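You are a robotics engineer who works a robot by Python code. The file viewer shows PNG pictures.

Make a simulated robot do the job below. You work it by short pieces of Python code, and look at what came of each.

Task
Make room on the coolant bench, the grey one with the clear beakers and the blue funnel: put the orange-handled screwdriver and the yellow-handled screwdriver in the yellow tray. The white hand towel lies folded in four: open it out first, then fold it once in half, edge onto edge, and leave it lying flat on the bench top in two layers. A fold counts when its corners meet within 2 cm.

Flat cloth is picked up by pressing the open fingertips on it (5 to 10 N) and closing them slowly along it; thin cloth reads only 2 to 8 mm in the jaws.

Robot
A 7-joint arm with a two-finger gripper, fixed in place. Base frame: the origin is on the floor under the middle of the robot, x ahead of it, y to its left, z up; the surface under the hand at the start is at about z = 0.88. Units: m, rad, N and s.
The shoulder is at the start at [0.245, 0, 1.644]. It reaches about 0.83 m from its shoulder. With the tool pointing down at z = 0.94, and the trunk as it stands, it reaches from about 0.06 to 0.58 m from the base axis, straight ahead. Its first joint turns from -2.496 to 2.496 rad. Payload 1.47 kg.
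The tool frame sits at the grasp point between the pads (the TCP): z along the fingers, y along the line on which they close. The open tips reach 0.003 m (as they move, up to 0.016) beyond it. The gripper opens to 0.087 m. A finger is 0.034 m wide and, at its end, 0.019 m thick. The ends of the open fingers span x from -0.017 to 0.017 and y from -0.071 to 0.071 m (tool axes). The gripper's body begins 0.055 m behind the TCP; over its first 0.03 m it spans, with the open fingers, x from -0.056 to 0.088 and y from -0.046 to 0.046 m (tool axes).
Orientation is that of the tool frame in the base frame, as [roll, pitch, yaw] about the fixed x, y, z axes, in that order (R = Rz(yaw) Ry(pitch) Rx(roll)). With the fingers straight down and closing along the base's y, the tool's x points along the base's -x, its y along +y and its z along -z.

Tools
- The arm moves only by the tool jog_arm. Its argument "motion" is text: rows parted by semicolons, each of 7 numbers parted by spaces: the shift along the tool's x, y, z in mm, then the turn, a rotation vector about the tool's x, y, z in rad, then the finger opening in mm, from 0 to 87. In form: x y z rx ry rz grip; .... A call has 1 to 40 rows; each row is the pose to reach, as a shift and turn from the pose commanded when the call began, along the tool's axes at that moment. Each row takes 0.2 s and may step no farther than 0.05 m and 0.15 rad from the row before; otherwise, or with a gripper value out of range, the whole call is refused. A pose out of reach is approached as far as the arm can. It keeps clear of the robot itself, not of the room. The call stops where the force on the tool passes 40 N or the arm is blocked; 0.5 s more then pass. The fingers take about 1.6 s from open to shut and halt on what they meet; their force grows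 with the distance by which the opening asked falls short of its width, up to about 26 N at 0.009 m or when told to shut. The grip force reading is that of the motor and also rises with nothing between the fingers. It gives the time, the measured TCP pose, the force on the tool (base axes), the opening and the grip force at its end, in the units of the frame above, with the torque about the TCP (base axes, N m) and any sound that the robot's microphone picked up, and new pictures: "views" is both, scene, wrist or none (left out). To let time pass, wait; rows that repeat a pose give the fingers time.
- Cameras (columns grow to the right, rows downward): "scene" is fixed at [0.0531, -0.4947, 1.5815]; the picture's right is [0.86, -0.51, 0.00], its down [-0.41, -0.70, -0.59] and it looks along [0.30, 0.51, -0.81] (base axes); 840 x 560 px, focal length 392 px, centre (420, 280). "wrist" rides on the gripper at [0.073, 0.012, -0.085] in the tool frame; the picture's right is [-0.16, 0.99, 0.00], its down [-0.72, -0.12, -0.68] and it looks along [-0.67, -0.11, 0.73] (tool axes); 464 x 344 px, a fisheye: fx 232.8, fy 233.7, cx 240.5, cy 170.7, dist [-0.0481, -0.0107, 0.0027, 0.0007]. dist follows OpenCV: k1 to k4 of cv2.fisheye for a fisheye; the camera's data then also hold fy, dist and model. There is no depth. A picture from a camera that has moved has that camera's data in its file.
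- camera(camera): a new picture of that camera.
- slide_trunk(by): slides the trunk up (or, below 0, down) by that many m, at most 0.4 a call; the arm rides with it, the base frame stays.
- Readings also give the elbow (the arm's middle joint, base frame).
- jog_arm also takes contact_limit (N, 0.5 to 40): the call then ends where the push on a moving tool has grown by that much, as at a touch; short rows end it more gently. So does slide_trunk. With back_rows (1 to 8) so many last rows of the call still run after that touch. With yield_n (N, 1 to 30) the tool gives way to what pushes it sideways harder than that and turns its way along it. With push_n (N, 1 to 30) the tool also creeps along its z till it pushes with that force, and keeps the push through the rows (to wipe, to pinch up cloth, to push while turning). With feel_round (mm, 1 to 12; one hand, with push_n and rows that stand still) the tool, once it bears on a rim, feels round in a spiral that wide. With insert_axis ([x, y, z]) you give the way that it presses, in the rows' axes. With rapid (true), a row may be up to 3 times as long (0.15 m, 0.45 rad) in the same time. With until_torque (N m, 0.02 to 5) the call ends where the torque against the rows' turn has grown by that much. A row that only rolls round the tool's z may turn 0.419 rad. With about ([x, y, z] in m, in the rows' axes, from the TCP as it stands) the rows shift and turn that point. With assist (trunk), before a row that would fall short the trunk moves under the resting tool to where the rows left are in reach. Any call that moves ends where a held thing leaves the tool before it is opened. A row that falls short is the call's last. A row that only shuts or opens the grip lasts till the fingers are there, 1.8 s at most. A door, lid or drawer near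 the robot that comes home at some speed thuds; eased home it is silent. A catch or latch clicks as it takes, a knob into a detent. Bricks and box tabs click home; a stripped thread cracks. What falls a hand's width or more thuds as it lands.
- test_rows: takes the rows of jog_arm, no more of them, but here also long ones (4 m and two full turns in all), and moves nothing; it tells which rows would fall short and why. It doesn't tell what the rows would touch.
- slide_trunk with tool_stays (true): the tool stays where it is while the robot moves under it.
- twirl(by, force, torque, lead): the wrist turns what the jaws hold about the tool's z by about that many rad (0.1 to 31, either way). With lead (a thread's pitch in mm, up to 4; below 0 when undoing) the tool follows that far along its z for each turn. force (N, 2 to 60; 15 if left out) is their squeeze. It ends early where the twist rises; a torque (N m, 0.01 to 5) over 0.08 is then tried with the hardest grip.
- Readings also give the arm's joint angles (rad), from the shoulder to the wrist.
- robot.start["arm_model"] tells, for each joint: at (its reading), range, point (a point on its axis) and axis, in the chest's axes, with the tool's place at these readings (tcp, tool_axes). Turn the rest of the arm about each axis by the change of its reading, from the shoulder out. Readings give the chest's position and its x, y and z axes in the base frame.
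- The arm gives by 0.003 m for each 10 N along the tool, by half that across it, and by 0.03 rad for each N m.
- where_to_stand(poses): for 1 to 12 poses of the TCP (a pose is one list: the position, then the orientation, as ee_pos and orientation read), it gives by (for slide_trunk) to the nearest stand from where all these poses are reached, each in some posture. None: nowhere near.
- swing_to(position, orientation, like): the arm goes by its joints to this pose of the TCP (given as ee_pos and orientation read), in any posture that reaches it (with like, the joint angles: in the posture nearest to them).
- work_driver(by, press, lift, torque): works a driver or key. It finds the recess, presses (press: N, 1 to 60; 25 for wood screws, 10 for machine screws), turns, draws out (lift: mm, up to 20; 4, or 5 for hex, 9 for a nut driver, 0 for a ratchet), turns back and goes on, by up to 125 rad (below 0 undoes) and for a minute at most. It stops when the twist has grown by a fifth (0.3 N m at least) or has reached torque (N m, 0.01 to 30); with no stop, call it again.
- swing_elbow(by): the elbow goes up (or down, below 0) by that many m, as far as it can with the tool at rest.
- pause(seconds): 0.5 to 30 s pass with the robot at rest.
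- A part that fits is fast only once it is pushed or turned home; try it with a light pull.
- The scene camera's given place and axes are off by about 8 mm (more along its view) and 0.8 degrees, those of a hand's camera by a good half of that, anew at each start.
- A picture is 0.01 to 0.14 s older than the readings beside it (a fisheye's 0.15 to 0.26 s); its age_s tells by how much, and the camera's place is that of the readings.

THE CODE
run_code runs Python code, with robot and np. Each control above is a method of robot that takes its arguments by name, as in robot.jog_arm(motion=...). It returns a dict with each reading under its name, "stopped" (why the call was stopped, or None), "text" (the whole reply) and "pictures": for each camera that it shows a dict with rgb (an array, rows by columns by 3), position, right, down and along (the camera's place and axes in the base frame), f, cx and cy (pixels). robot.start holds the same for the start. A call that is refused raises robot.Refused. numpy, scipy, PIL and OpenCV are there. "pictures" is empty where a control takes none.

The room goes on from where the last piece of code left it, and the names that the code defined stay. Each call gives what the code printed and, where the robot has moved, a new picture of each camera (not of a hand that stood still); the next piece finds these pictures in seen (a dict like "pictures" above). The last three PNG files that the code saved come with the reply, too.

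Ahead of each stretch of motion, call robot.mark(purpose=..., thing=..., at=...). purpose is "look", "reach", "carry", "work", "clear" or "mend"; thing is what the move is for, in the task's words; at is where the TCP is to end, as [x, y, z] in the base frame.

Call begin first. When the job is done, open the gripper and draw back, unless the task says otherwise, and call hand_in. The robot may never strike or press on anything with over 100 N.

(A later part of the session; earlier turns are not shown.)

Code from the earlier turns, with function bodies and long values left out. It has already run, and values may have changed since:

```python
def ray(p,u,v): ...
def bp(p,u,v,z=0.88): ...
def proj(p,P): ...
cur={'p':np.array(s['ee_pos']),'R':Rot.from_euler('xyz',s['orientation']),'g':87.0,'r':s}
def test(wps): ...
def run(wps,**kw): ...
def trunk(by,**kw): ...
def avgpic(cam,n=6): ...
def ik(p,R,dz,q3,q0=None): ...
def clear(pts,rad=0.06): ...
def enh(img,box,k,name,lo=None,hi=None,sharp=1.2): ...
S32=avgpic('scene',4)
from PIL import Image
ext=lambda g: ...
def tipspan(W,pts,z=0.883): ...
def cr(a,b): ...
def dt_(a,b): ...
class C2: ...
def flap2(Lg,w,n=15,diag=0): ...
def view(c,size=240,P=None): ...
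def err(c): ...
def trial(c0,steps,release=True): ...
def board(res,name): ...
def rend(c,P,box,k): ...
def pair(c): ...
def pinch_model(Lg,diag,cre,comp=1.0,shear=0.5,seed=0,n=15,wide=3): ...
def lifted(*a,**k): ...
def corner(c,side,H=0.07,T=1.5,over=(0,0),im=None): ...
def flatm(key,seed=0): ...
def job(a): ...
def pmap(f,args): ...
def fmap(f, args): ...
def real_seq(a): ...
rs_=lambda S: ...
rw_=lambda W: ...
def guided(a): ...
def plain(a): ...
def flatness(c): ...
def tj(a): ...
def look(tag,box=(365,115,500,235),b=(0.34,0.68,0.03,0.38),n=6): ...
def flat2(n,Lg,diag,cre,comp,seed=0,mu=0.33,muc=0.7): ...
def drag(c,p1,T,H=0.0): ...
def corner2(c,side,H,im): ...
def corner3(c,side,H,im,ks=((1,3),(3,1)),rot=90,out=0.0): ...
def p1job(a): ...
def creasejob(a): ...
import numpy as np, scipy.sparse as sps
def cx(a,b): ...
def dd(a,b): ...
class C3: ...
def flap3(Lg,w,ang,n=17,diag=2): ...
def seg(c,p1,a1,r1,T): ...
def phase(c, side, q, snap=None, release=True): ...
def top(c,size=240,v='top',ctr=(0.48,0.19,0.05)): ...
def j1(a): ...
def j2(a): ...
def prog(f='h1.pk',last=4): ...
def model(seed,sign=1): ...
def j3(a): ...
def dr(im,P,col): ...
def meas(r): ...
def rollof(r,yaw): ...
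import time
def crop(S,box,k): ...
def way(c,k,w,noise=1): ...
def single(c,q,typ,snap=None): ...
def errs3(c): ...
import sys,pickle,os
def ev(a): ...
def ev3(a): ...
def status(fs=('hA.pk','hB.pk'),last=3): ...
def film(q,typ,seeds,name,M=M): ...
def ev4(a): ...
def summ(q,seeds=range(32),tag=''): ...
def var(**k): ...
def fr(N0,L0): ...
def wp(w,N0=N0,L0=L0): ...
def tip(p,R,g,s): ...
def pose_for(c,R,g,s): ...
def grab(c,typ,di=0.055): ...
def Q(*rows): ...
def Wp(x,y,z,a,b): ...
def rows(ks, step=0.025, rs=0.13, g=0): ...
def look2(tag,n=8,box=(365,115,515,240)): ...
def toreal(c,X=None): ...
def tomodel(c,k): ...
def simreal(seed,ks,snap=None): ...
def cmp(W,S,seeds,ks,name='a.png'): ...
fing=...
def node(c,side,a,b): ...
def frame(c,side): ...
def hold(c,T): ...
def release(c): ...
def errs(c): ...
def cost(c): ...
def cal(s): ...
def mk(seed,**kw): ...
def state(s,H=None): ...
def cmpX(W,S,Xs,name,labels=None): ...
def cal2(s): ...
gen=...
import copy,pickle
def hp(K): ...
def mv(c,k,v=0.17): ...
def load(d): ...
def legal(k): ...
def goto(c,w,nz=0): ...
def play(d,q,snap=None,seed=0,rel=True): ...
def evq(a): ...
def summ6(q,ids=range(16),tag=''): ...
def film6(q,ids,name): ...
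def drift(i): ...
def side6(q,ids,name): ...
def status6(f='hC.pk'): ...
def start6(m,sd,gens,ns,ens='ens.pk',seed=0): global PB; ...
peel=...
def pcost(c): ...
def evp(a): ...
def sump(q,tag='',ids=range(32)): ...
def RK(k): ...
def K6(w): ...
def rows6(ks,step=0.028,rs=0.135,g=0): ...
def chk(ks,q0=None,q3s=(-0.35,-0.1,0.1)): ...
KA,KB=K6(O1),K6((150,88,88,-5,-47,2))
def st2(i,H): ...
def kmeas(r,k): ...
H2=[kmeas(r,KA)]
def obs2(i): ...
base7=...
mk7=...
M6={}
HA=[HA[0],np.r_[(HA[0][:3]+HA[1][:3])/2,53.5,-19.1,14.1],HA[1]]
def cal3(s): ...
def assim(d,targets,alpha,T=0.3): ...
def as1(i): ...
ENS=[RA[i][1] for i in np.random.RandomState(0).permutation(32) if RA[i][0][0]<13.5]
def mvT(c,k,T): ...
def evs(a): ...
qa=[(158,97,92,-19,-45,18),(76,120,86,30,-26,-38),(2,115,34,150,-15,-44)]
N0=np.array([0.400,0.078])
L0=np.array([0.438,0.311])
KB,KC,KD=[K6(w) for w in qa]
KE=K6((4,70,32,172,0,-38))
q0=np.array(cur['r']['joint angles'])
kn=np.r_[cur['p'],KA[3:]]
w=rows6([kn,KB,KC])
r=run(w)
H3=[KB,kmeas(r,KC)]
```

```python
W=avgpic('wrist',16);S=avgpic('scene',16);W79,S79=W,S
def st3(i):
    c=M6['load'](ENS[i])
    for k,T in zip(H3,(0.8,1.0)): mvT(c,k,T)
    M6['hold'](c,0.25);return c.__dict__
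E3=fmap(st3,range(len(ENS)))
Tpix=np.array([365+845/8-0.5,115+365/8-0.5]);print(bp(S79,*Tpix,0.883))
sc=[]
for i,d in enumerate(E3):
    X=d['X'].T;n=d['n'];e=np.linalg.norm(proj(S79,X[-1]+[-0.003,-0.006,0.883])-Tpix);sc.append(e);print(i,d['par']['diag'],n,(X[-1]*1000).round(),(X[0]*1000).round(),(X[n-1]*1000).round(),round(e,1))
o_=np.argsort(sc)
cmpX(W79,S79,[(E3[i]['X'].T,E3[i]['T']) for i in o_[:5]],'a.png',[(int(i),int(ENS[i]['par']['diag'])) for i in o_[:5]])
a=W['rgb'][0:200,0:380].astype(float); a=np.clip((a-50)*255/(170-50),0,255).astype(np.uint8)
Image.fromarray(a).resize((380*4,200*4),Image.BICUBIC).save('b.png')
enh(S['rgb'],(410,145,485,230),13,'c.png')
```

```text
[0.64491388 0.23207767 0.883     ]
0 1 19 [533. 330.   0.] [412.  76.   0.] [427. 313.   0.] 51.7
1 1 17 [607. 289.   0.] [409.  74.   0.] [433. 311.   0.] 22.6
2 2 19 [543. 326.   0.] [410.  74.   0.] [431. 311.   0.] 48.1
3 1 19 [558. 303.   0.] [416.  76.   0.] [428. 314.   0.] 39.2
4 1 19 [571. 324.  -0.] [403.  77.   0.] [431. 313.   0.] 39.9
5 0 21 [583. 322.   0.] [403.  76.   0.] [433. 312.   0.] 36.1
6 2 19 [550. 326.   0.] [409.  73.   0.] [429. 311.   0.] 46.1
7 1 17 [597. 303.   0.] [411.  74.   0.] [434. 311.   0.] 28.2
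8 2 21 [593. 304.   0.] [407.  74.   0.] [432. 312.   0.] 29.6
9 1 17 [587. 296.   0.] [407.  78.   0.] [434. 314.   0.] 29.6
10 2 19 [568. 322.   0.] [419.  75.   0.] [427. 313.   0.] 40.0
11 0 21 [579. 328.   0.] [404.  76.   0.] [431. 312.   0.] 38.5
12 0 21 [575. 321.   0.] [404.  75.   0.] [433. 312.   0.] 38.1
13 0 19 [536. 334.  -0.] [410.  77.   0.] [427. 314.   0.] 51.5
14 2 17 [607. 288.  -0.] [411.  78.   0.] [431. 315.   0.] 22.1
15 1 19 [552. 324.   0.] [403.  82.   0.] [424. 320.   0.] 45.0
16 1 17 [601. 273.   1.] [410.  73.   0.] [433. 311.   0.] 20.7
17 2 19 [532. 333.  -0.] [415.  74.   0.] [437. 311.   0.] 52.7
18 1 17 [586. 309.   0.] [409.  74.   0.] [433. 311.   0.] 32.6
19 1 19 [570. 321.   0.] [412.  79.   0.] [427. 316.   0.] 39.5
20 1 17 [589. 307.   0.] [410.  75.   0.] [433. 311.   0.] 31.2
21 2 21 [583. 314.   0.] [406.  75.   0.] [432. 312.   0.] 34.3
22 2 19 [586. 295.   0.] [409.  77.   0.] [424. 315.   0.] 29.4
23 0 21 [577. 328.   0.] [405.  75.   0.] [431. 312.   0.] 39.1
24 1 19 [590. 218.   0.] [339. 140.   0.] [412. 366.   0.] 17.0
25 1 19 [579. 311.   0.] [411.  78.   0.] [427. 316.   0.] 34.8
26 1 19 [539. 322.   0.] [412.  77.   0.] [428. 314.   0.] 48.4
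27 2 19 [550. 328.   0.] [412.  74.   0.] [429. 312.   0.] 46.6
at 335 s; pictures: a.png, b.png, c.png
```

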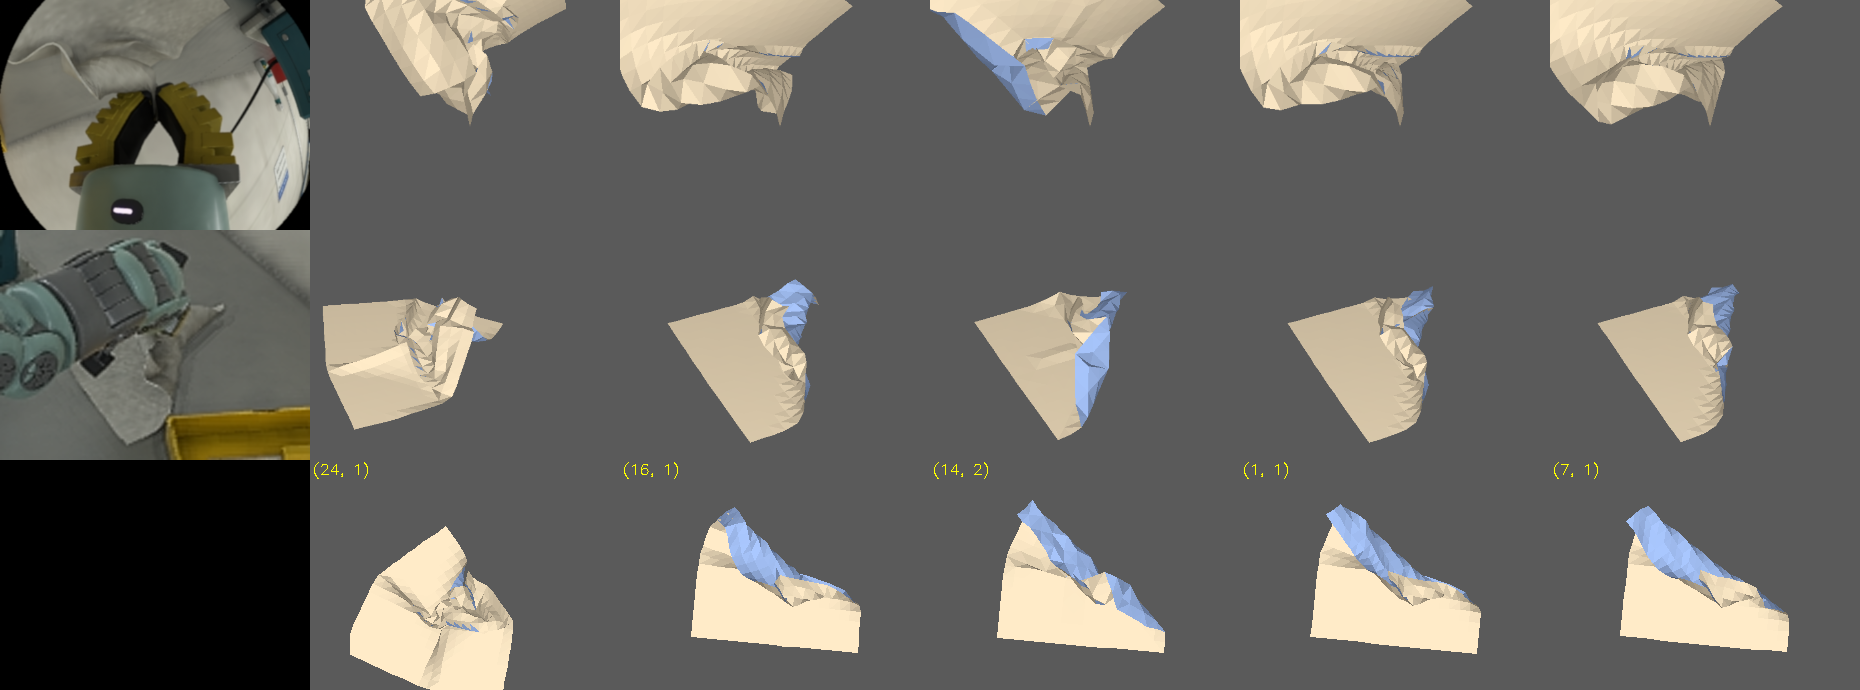

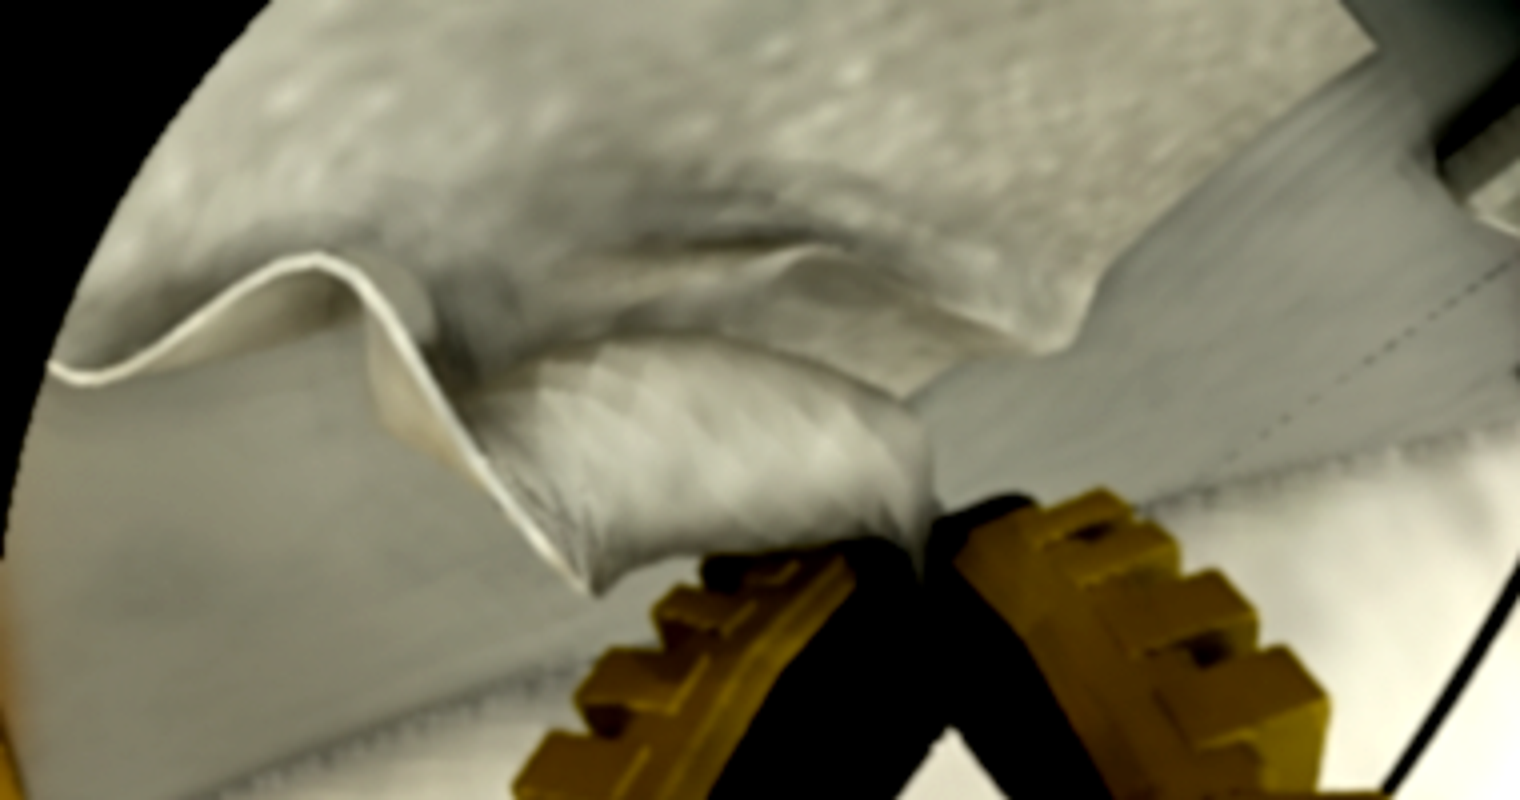

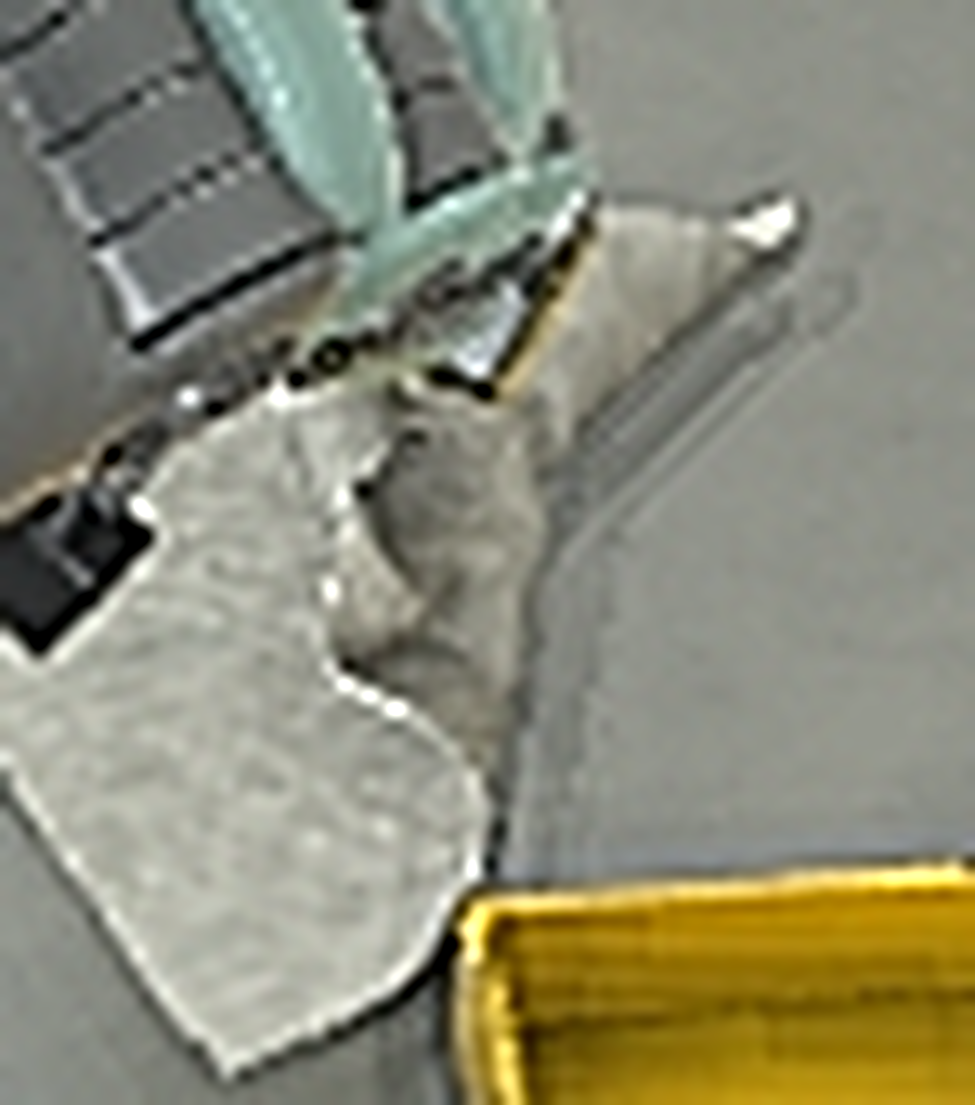

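```python
u,v=370+215/3-0.5,20+440/3-0.5
w_=ray(S32,u,v);o_=np.array(S32['position'])
for P in ([0.6036,0.3354,1.2364],[0.6347,0.333,1.2391],[0.5511,0.2349,1.2395]):
    s_=((np.array(P[:2])-o_[:2])@w_[:2])/(w_[:2]@w_[:2]);print(proj(S32,P),(o_+s_*w_).round(3),'len',P[2]-(o_+s_*w_)[2])
print('finger pixel',370+248/3,20+55/3)
mk8=mk7.replace("comp=r.uniform(0.35,1.0),shear=r.uniform(0.3,1.0)","comp=r.uniform(0.5,1.0),shear=np.exp(r.uniform(np.log(0.0005),np.log(0.1)))").replace("Lg=r.uniform(0.010,0.018)","Lg=r.uniform(0.009,0.02)").replace("dt=r.choice([3e-4,4e-4])","dt=4e-4").replace("n=[17,21,17,15,19,13,17,21][seed%8]","n=[17,13,15,19][seed%4]")
M8={};exec(base7+fing+mk8+gen+peel,M8)
def cal4(s,M=None):
    M=M or M8
    try:
        c=M['mk'](s);n=c.n;out=[]
        for H in (HA,H2,H3):
            for k in H: M['mv'](c,k)
            M['hold'](c,0.12);out.append(np.r_[c.x[-1],c.x[0,:2],c.x[n-1,:2],c.x[(n//2)*n+n-1]])
        return np.array(out),c.__dict__
    except Exception as e: return None,repr(e)
OB=np.array([[637,215,3,400,78,436,311],[659,256,0,400,78,438,311],[648,238,0,407,78,438,311]])/1000
def score(o):
    d=o[:,:7]-OB;return np.r_[np.linalg.norm(d[:,:3],axis=1)/[0.02,0.012,0.02],np.linalg.norm(d[:,3:5],axis=1).mean()/0.008,np.linalg.norm(d[:,5:7],axis=1).mean()/0.008]
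t=time.time();RC=[x for x in fmap(cal4,range(160)) if x[0] is not None and np.isfinite(x[0]).all()];print(time.time()-t,len(RC))
RC.sort(key=lambda x:np.linalg.norm(score(x[0])))
for o,d in RC[:25]: print(score(o).round(1),(o[:,:2]*1000).round().astype(int).ravel(),' '.join('%s=%.3g'%kv for kv in d['par'].items()))
```

```text
[444.42352023   6.5542897 ] [0.613 0.329 0.81 ] len 0.42647187498432715
[456.90626211   2.68228392] [0.622 0.342 0.798] len 0.44118023890446545
[449.35551343  27.13461029] [0.55  0.236 0.897] len 0.3423205484577384
finger pixel 452.6666666666667 38.33333333333333
210.69216537475586 160
[2.3 0.6 0.6 0.7 1. ] [657 256 660 264 636 238] n=17 dt=0.0004 Lg=0.015 diag=1 cre=2.17 cre2=1.79 comp=0.924 shear=0.0136 muc=0.604 mu=0.274
[2.4 0.8 0.6 0.6 0.7] [661 257 663 265 636 235] n=17 dt=0.0004 Lg=0.0181 diag=1 cre=1.22 cre2=1.43 comp=0.549 shear=0.0134 muc=0.472 mu=0.393
[2.4 0.4 0.3 0.7 1.1] [657 259 659 261 642 239] n=19 dt=0.0004 Lg=0.0147 diag=0 cre=1.18 cre2=1.67 comp=0.787 shear=0.0052 muc=0.524 mu=0.238
[2.4 0.9 0.5 0.8 1.2] [657 258 660 267 639 241] n=13 dt=0.0004 Lg=0.0147 diag=1 cre=2.33 cre2=1.98 comp=0.501 shear=0.00847 muc=0.566 mu=0.324
[2.5 0.9 0.6 0.5 1.1] [659 260 661 267 636 239] n=17 dt=0.0004 Lg=0.0123 diag=2 cre=1.99 cre2=1.45 comp=0.871 shear=0.0264 muc=0.662 mu=0.388
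[1.9 1.2 1.5 0.8 1. ] [655 249 660 271 620 229] n=19 dt=0.0004 Lg=0.015 diag=1 cre=2.11 cre2=1.05 comp=0.914 shear=0.0122 muc=0.614 mu=0.261
[2.5 0.4 0.7 1.1 1.1] [656 260 656 260 634 237] n=19 dt=0.0004 Lg=0.0121 diag=0 cre=1.38 cre2=1.42 comp=0.823 shear=0.00311 muc=0.538 mu=0.385
[2.6 0.8 0.8 0.3 1. ] [661 262 662 265 646 242] n=17 dt=0.0004 Lg=0.00951 diag=1 cre=1.62 cre2=0.973 comp=0.685 shear=0.0235 muc=0.56 mu=0.24
[2.5 0.8 0.5 0.8 1.2] [659 261 660 266 641 243] n=13 dt=0.0004 Lg=0.0102 diag=0 cre=2.39 cre2=1.71 comp=0.626 shear=0.00959 muc=0.48 mu=0.32
[2.4 0.8 0.8 1.2 0.9] [645 262 649 254 632 241] n=19 dt=0.0004 Lg=0.011 diag=0 cre=1.9 cre2=0.791 comp=0.963 shear=0.000873 muc=0.54 mu=0.381
[2.5 0.7 0.9 0.9 1.1] [657 260 660 264 629 236] n=19 dt=0.0004 Lg=0.0112 diag=2 cre=1.62 cre2=1.36 comp=0.965 shear=0.00567 muc=0.666 mu=0.278
[2.7 0.9 0.4 0.5 1. ] [661 263 662 266 640 236] n=17 dt=0.0004 Lg=0.01 diag=2 cre=0.964 cre2=0.608 comp=0.972 shear=0.0139 muc=0.581 mu=0.295
[2.4 1.  1.1 0.7 1. ] [658 259 662 268 626 238] n=19 dt=0.0004 Lg=0.0162 diag=2 cre=1.05 cre2=0.861 comp=0.934 shear=0.00909 muc=0.738 mu=0.387
[2.2 0.9 1.4 0.9 1.1] [655 256 659 266 621 231] n=19 dt=0.0004 Lg=0.0153 diag=1 cre=2.23 cre2=1.89 comp=0.84 shear=0.00894 muc=0.525 mu=0.331
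[2.6 0.9 0.8 0.8 1. ] [661 261 663 266 634 234] n=17 dt=0.0004 Lg=0.0115 diag=1 cre=0.984 cre2=0.963 comp=0.57 shear=0.0209 muc=0.512 mu=0.338
[2.3 1.3 1.2 0.4 1.1] [658 256 662 271 628 225] n=19 dt=0.0004 Lg=0.0115 diag=2 cre=2.23 cre2=1.58 comp=0.766 shear=0.0501 muc=0.74 mu=0.307
[2.6 1.1 0.6 0.6 1.1] [660 262 662 268 638 233] n=13 dt=0.0004 Lg=0.0114 diag=1 cre=1.21 cre2=1.88 comp=0.744 shear=0.0128 muc=0.756 mu=0.313
[2.7 0.9 0.5 0.8 1.1] [660 264 661 266 637 238] n=17 dt=0.0004 Lg=0.0124 diag=2 cre=1.53 cre2=0.679 comp=0.775 shear=0.0118 muc=0.593 mu=0.341
[2.7 0.8 0.6 0.7 1.1] [660 265 660 265 636 238] n=17 dt=0.0004 Lg=0.0114 diag=2 cre=2.24 cre2=0.541 comp=0.851 shear=0.0112 muc=0.64 mu=0.304
[2.5 0.8 1.3 0.6 1.3] [651 264 656 265 623 235] n=17 dt=0.0004 Lg=0.0186 diag=1 cre=1.26 cre2=1.07 comp=0.908 shear=0.00469 muc=0.695 mu=0.358
[2.4 1.1 1.4 0.7 1. ] [659 258 663 269 622 232] n=19 dt=0.0004 Lg=0.0101 diag=1 cre=1.52 cre2=1.57 comp=0.629 shear=0.0179 muc=0.466 mu=0.241
[2.6 0.8 0.9 0.8 1.1] [654 265 656 265 630 233] n=19 dt=0.0004 Lg=0.01 diag=0 cre=1.63 cre2=0.864 comp=0.766 shear=0.00227 muc=0.795 mu=0.227
[2.7 0.9 0.8 0.7 1.1] [660 264 661 267 633 239] n=17 dt=0.0004 Lg=0.0131 diag=0 cre=1.37 cre2=1.78 comp=0.738 shear=0.0126 muc=0.551 mu=0.39
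[2.2 1.2 1.5 0.6 1.2] [656 255 661 271 643 259] n=13 dt=0.0004 Lg=0.0191 diag=1 cre=1.32 cre2=1.24 comp=0.936 shear=0.00939 muc=0.769 mu=0.294
[2.4 1.3 1.4 0.5 1.1] [659 257 663 271 620 242] n=19 dt=0.0004 Lg=0.0103 diag=1 cre=1.1 cre2=0.861 comp=0.664 shear=0.0474 muc=0.716 mu=0.317
at 335 s; pictures: none, as the robot has not moved
```

```python
RC.sort(key=lambda x:np.linalg.norm(score(x[0])*[0.5,1,1.5,1,1]))
ENS=[d for o,d in RC[:24]];pickle.dump(ENS,open('ens5.pk','wb'));M6=M8
print([(d['n'],round(d['par']['shear'],4),round(d['par']['Lg'],4)) for d in ENS])
cmpX(W79,S79,[(d['X'].T,d['T']) for d in ENS[:5]],'a.png')
B1=[(2,115,34,150,-15,-44),(4,70,32,172,0,-38),(10,52,27,172,-5,-32)]
B2=[(45,70,55,100,-25,-35),(10,50,27,172,-5,-32)]
film6(B1,range(6),'b.png');film6(B2,range(6),'c.png')
```

```text
[(19, np.float64(0.0052), 0.0147), (17, np.float64(0.0134), 0.0181), (17, np.float64(0.0136), 0.015), (17, np.float64(0.0139), 0.01), (17, np.float64(0.0264), 0.0123), (13, np.float64(0.0096), 0.0102), (13, np.float64(0.0085), 0.0147), (17, np.float64(0.0039), 0.0131), (17, np.float64(0.0235), 0.0095), (17, np.float64(0.0118), 0.0124), (17, np.float64(0.0112), 0.0114), (17, np.float64(0.0209), 0.0115), (13, np.float64(0.0128), 0.0114), (19, np.float64(0.0031), 0.0121), (13, np.float64(0.0017), 0.0136), (13, np.float64(0.0027), 0.0123), (17, np.float64(0.0124), 0.0153), (17, np.float64(0.0126), 0.0131), (19, np.float64(0.0009), 0.011), (19, np.float64(0.0057), 0.0112), (17, np.float64(0.0085), 0.0165), (19, np.float64(0.0023), 0.01), (17, np.float64(0.0024), 0.0119), (17, np.float64(0.0032), 0.0107)]
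[array([-17.,  27.,  44.,  -0.,   1.,   0.]), array([  9., -11., -33.,  15.,  -4.,  -3.]), array([-6., 79., 95., 66., -3., -3.]), array([ 9., 82.,  3.,  6., -2., -6.]), array([10., 83., -0.,  5., -0., -3.]), array([16., 77., 45.,  4.,  4., -9.])]
[array([  6.,  21., 145.,  93.,  21.,   5.]), array([39.,  3., 32., -2., 36.,  3.]), array([  6.,   5., 146., 110.,  11.,  -1.]), array([  8., 104., 112.,  68., -22.,   9.]), array([32., 92., 85., 79.,  5., -1.]), array([ 9., 76., 29.,  4., -0., -8.])]
at 335 s; pictures: a.png, b.png, c.png
```

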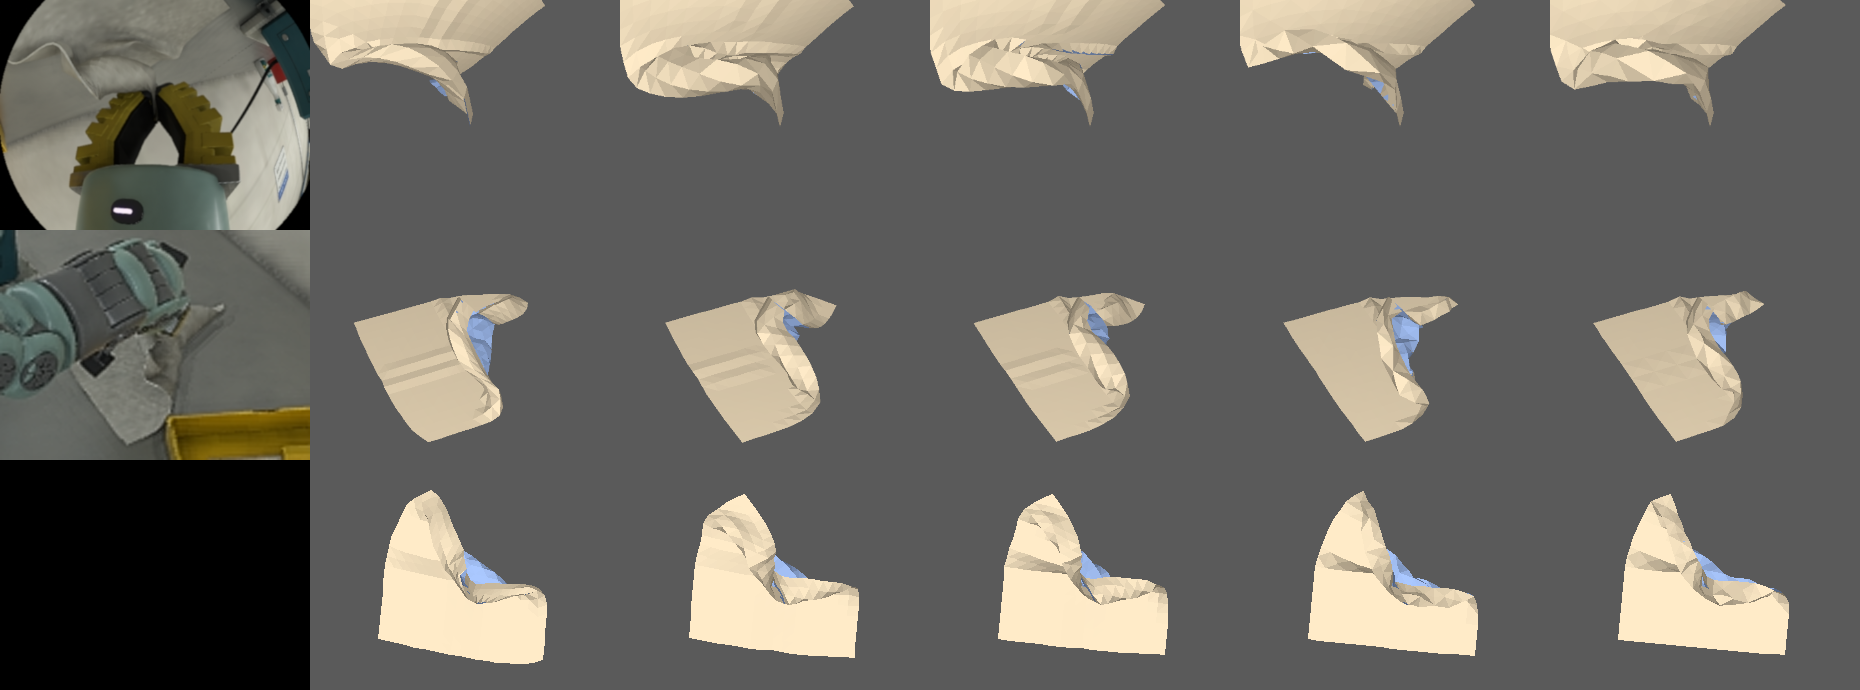

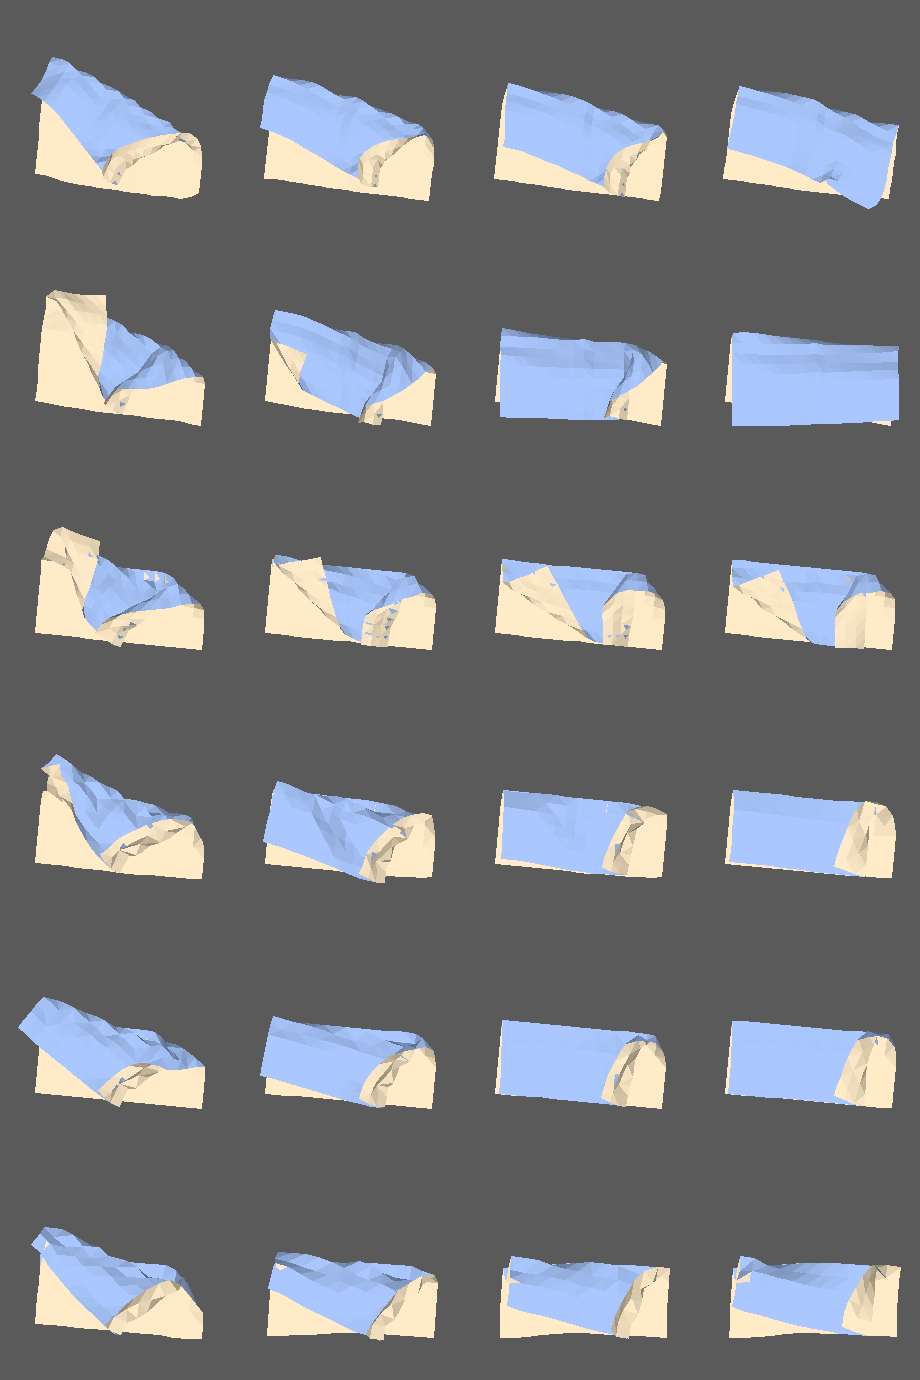

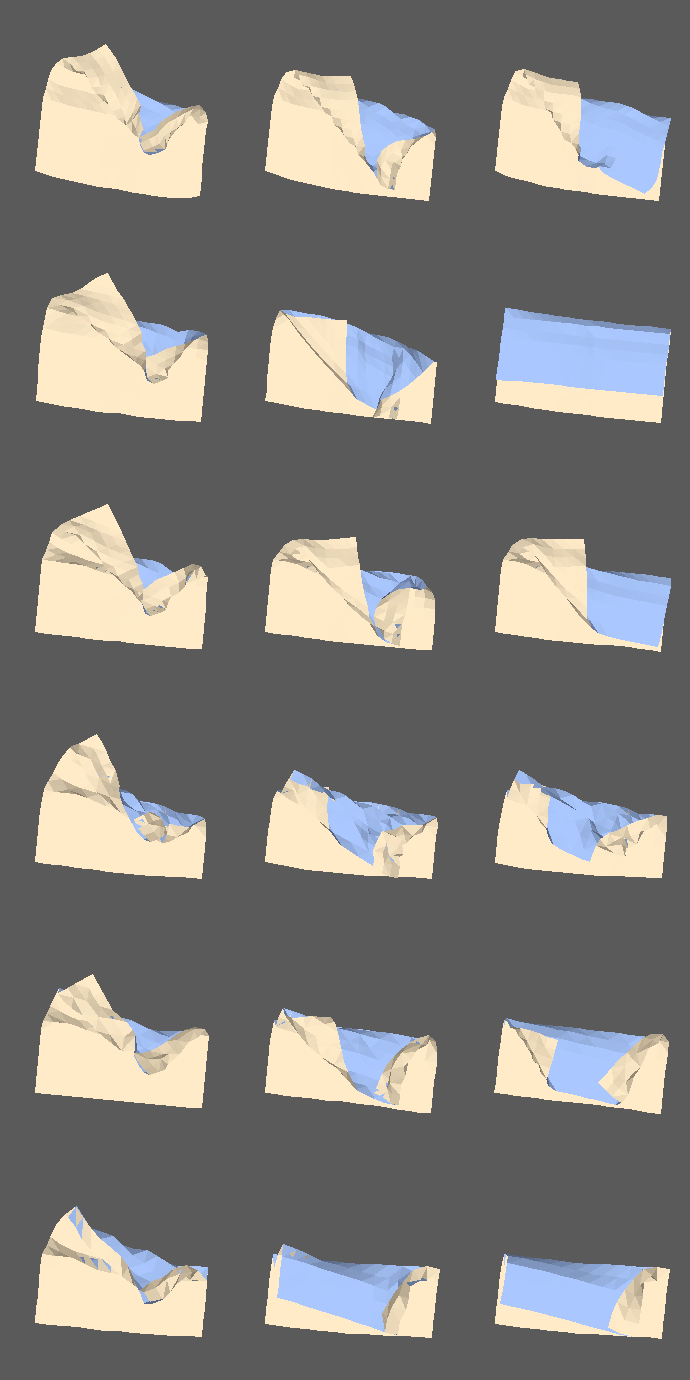

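```python
import inspect,time
print(cur)
look2(80)
```

```text
{'p': array([0.49432461, 0.18420202, 0.968     ]), 'R': Rotation.from_matrix(array([[-0.71027774, -0.57468748,  0.40649702],
                            [-0.2723688 ,  0.75686678,  0.59411103],
                            [-0.64909226,  0.31126674, -0.69411257]])), 'g': 0, 'r': {'stopped': None, 'text': "time: 334.1\nee_pos: [0.4942, 0.1836, 0.969]\norientation: [2.717, 0.713, -2.769]\nwrist_force: [0.9, 0.2, -0.8]\nft_torque: [-0.01, -0.01, -0.03]\nopening: 0.0021\ngripper_force: 6.9\njoint angles: [-0.223, -0.113, -0.038, 0.471, 0.571, -0.337, -0.531]\nelbow: [0.2537, 0.0149, 1.1371]\njoints allow a turn about the tool's z of: [1.745, -5.236]\ntrunk travel left (down, up): [-0.845, 0.395]\nchest position: [-0.0007, 0.0004, 1.4673]\nchest axes: [[1.0, 0.0, 0.0], [0.0, 1.0, 0.0], [0.0, 0.0, 1.0]]", 'time': 334.1, 'ee_pos': [0.4942, 0.1836, 0.969], 'orientation': [2.717, 0.713, -2.769], 'wrist_force': [0.9, 0.2, -0.8], 'ft_torque': [-0.01, -0.01, -0.03], 'opening': 0.0021, 'gripper_force': 6.9, 'joint angles': [-0.223, -0.113, -0.038, 0.471, 0.571, -0.337, -0.531], 'elbow': [0.2537, 0.0149, 1.1371], "joints allow a turn about the tool's z of": [1.745, -5.236], 'trunk travel left (down, up)': [-0.845, 0.395], 'chest position': [-0.0007, 0.0004, 1.4673], 'chest axes': [[1.0, 0.0, 0.0], [0.0, 1.0, 0.0], [0.0, 0.0, 1.0]], 'pictures': {}}}
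at 335 s; pictures: a.png, c.png, b.png
```

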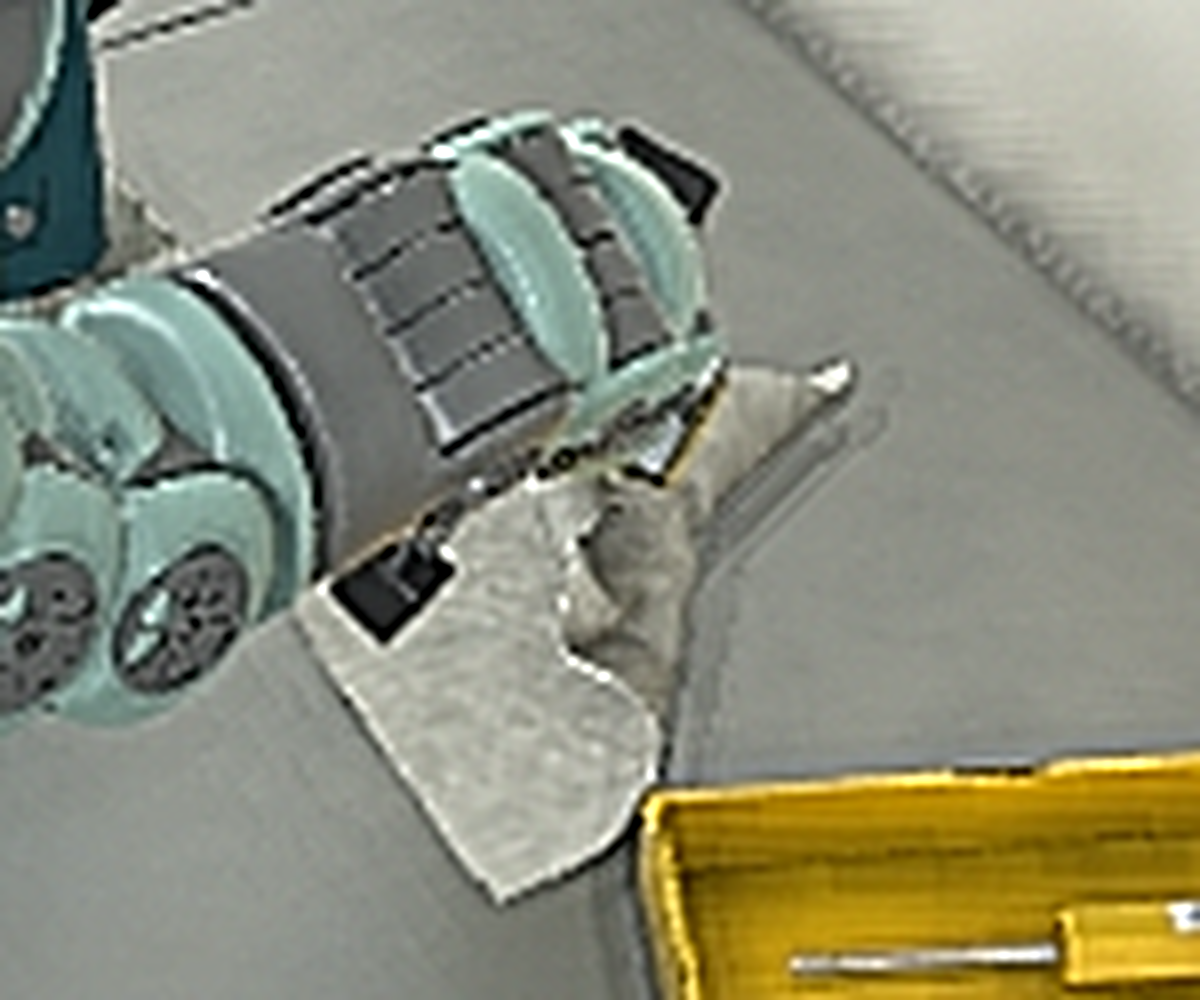

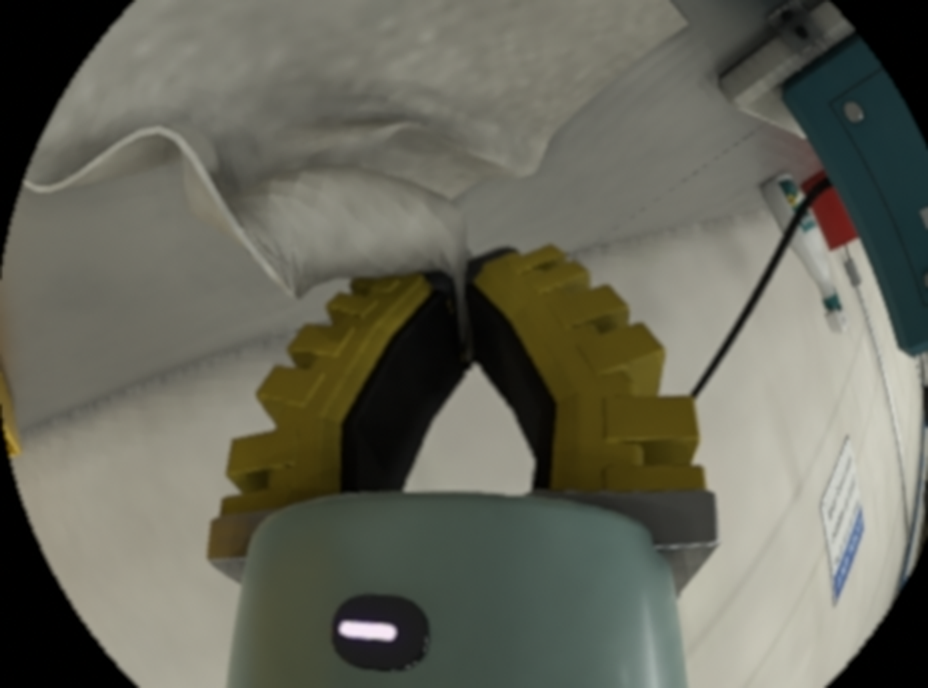

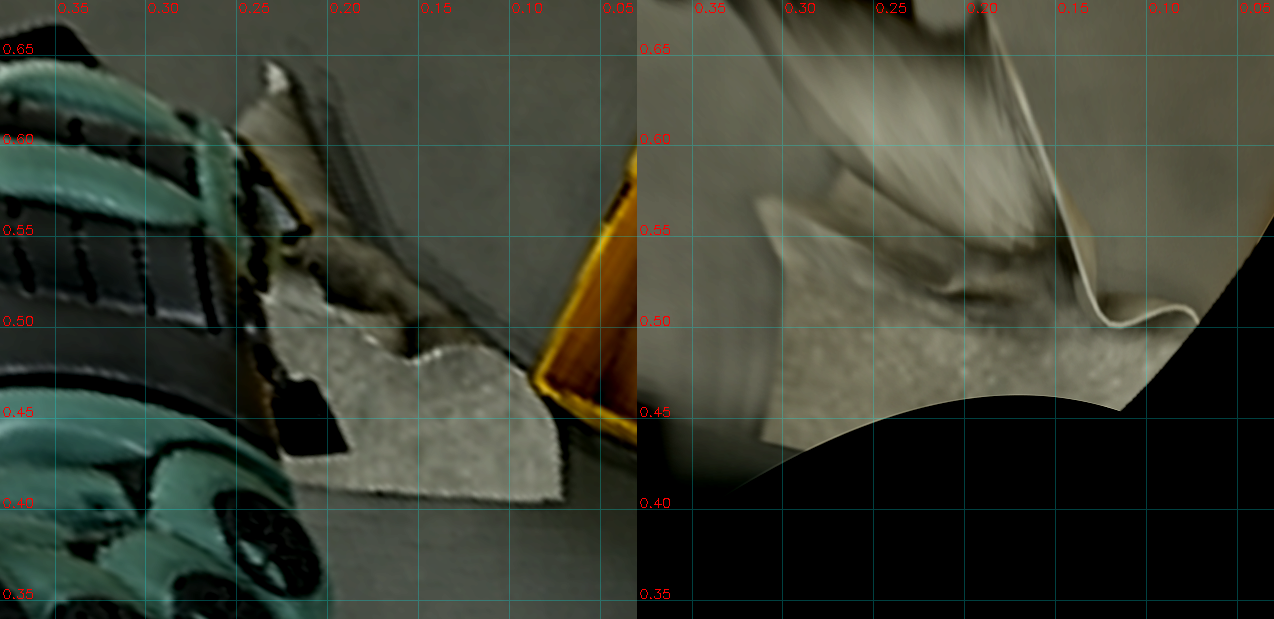

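```python
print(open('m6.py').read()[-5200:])
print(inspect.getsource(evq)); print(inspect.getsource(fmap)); print(os.cpu_count())
print(N0,L0,KC, B1, B2)
```

```text
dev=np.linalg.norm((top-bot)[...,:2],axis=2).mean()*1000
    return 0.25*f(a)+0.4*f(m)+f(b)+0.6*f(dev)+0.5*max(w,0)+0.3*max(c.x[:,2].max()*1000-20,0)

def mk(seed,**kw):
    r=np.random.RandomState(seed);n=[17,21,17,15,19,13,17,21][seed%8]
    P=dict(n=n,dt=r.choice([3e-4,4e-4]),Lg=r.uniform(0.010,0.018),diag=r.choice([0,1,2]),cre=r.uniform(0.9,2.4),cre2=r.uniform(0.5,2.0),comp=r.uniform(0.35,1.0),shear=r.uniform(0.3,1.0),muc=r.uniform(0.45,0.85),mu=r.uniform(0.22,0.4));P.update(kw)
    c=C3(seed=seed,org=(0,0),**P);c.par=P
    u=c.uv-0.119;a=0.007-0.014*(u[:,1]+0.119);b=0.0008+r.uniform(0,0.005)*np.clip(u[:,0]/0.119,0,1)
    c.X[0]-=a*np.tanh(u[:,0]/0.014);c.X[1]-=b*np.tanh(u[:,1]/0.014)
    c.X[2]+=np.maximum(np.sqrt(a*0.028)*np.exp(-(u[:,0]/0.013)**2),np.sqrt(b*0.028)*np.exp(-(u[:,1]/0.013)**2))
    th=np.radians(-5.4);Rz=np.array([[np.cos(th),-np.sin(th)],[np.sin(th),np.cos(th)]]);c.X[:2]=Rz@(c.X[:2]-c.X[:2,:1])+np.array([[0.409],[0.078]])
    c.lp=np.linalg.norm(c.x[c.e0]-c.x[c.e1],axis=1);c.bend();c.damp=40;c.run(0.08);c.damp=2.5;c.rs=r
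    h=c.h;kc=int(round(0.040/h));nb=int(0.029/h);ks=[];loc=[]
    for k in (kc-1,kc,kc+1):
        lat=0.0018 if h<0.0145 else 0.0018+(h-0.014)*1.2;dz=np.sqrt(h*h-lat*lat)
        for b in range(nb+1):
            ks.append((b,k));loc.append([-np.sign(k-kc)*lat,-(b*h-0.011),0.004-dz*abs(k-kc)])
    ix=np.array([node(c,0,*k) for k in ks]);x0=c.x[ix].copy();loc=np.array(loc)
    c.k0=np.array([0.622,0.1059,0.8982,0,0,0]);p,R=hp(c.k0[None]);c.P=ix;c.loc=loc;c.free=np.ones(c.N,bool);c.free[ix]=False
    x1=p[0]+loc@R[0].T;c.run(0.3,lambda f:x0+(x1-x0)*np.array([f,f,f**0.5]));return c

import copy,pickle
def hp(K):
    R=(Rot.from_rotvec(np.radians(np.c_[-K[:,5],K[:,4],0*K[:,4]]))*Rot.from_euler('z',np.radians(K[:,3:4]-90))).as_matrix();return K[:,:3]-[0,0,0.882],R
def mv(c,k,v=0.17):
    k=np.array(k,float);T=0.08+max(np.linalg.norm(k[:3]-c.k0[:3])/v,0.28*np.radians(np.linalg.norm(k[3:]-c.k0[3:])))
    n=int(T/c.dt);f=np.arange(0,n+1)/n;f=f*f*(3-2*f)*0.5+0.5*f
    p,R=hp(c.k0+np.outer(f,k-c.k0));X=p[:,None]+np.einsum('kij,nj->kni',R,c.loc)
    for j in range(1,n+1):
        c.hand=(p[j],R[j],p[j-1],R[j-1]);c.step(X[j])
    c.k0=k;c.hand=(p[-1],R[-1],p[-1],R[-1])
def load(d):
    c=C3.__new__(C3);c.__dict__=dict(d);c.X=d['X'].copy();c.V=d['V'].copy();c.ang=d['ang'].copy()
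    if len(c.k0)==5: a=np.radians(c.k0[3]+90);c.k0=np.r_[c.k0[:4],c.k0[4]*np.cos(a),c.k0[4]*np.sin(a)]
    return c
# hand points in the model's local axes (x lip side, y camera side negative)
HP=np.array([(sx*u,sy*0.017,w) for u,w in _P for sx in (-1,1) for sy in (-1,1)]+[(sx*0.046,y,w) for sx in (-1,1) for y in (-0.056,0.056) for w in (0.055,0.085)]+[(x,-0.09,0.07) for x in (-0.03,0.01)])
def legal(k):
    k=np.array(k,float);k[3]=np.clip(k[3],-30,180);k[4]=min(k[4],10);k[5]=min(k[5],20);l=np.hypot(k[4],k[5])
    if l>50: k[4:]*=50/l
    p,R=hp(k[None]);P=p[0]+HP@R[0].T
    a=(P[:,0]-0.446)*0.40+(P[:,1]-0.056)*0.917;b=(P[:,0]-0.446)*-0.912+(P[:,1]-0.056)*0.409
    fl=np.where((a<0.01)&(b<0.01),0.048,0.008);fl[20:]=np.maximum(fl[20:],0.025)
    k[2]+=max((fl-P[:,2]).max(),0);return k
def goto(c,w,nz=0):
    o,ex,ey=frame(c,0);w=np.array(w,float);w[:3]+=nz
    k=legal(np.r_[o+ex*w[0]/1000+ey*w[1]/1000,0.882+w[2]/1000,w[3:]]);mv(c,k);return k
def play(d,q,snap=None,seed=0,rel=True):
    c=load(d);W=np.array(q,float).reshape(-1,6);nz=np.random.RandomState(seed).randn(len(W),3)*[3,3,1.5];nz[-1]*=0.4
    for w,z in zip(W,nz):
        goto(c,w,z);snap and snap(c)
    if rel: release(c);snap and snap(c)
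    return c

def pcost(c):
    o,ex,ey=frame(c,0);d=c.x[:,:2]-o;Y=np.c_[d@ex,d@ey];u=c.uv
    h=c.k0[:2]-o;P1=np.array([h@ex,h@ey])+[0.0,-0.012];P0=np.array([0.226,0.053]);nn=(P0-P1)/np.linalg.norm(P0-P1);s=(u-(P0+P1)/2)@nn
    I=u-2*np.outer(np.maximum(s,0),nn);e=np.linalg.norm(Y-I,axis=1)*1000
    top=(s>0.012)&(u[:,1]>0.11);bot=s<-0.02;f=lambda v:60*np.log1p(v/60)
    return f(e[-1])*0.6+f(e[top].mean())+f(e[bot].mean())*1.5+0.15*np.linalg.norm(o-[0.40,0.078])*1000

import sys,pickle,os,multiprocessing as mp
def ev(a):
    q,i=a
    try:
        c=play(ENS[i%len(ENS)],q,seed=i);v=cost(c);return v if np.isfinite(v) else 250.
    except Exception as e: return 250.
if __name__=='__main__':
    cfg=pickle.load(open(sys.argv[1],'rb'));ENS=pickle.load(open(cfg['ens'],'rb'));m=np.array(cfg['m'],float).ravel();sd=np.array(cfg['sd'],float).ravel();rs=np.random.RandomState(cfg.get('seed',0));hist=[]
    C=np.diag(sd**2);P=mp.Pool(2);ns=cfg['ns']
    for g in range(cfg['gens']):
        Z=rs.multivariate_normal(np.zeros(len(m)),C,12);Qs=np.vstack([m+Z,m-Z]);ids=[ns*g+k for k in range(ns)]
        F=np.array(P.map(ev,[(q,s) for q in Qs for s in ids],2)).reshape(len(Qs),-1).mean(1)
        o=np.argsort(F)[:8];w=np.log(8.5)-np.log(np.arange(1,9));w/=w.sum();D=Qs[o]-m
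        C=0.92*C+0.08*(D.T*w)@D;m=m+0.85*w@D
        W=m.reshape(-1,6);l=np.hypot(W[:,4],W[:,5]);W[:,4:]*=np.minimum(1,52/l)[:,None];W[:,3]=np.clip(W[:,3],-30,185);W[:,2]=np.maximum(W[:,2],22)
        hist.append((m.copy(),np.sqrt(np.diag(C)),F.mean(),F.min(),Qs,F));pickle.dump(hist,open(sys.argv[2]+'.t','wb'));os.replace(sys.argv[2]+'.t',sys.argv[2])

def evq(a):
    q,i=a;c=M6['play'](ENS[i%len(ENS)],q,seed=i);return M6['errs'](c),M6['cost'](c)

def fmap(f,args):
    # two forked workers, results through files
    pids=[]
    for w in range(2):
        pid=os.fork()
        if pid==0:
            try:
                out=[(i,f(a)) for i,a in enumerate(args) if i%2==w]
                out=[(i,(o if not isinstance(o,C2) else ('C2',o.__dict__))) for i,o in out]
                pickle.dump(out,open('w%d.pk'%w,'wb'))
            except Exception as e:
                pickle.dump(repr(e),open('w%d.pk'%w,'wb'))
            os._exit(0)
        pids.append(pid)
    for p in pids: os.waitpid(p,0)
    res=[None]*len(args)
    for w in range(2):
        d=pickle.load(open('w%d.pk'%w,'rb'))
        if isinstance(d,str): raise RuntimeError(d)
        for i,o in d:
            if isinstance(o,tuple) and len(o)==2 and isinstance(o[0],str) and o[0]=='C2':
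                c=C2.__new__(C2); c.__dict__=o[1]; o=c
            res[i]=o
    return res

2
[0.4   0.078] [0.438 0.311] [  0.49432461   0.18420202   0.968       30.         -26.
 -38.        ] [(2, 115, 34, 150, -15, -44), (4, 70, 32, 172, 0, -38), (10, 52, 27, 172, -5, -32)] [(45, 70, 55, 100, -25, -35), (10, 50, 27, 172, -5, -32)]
at 335 s; pictures: none, as the robot has not moved
```

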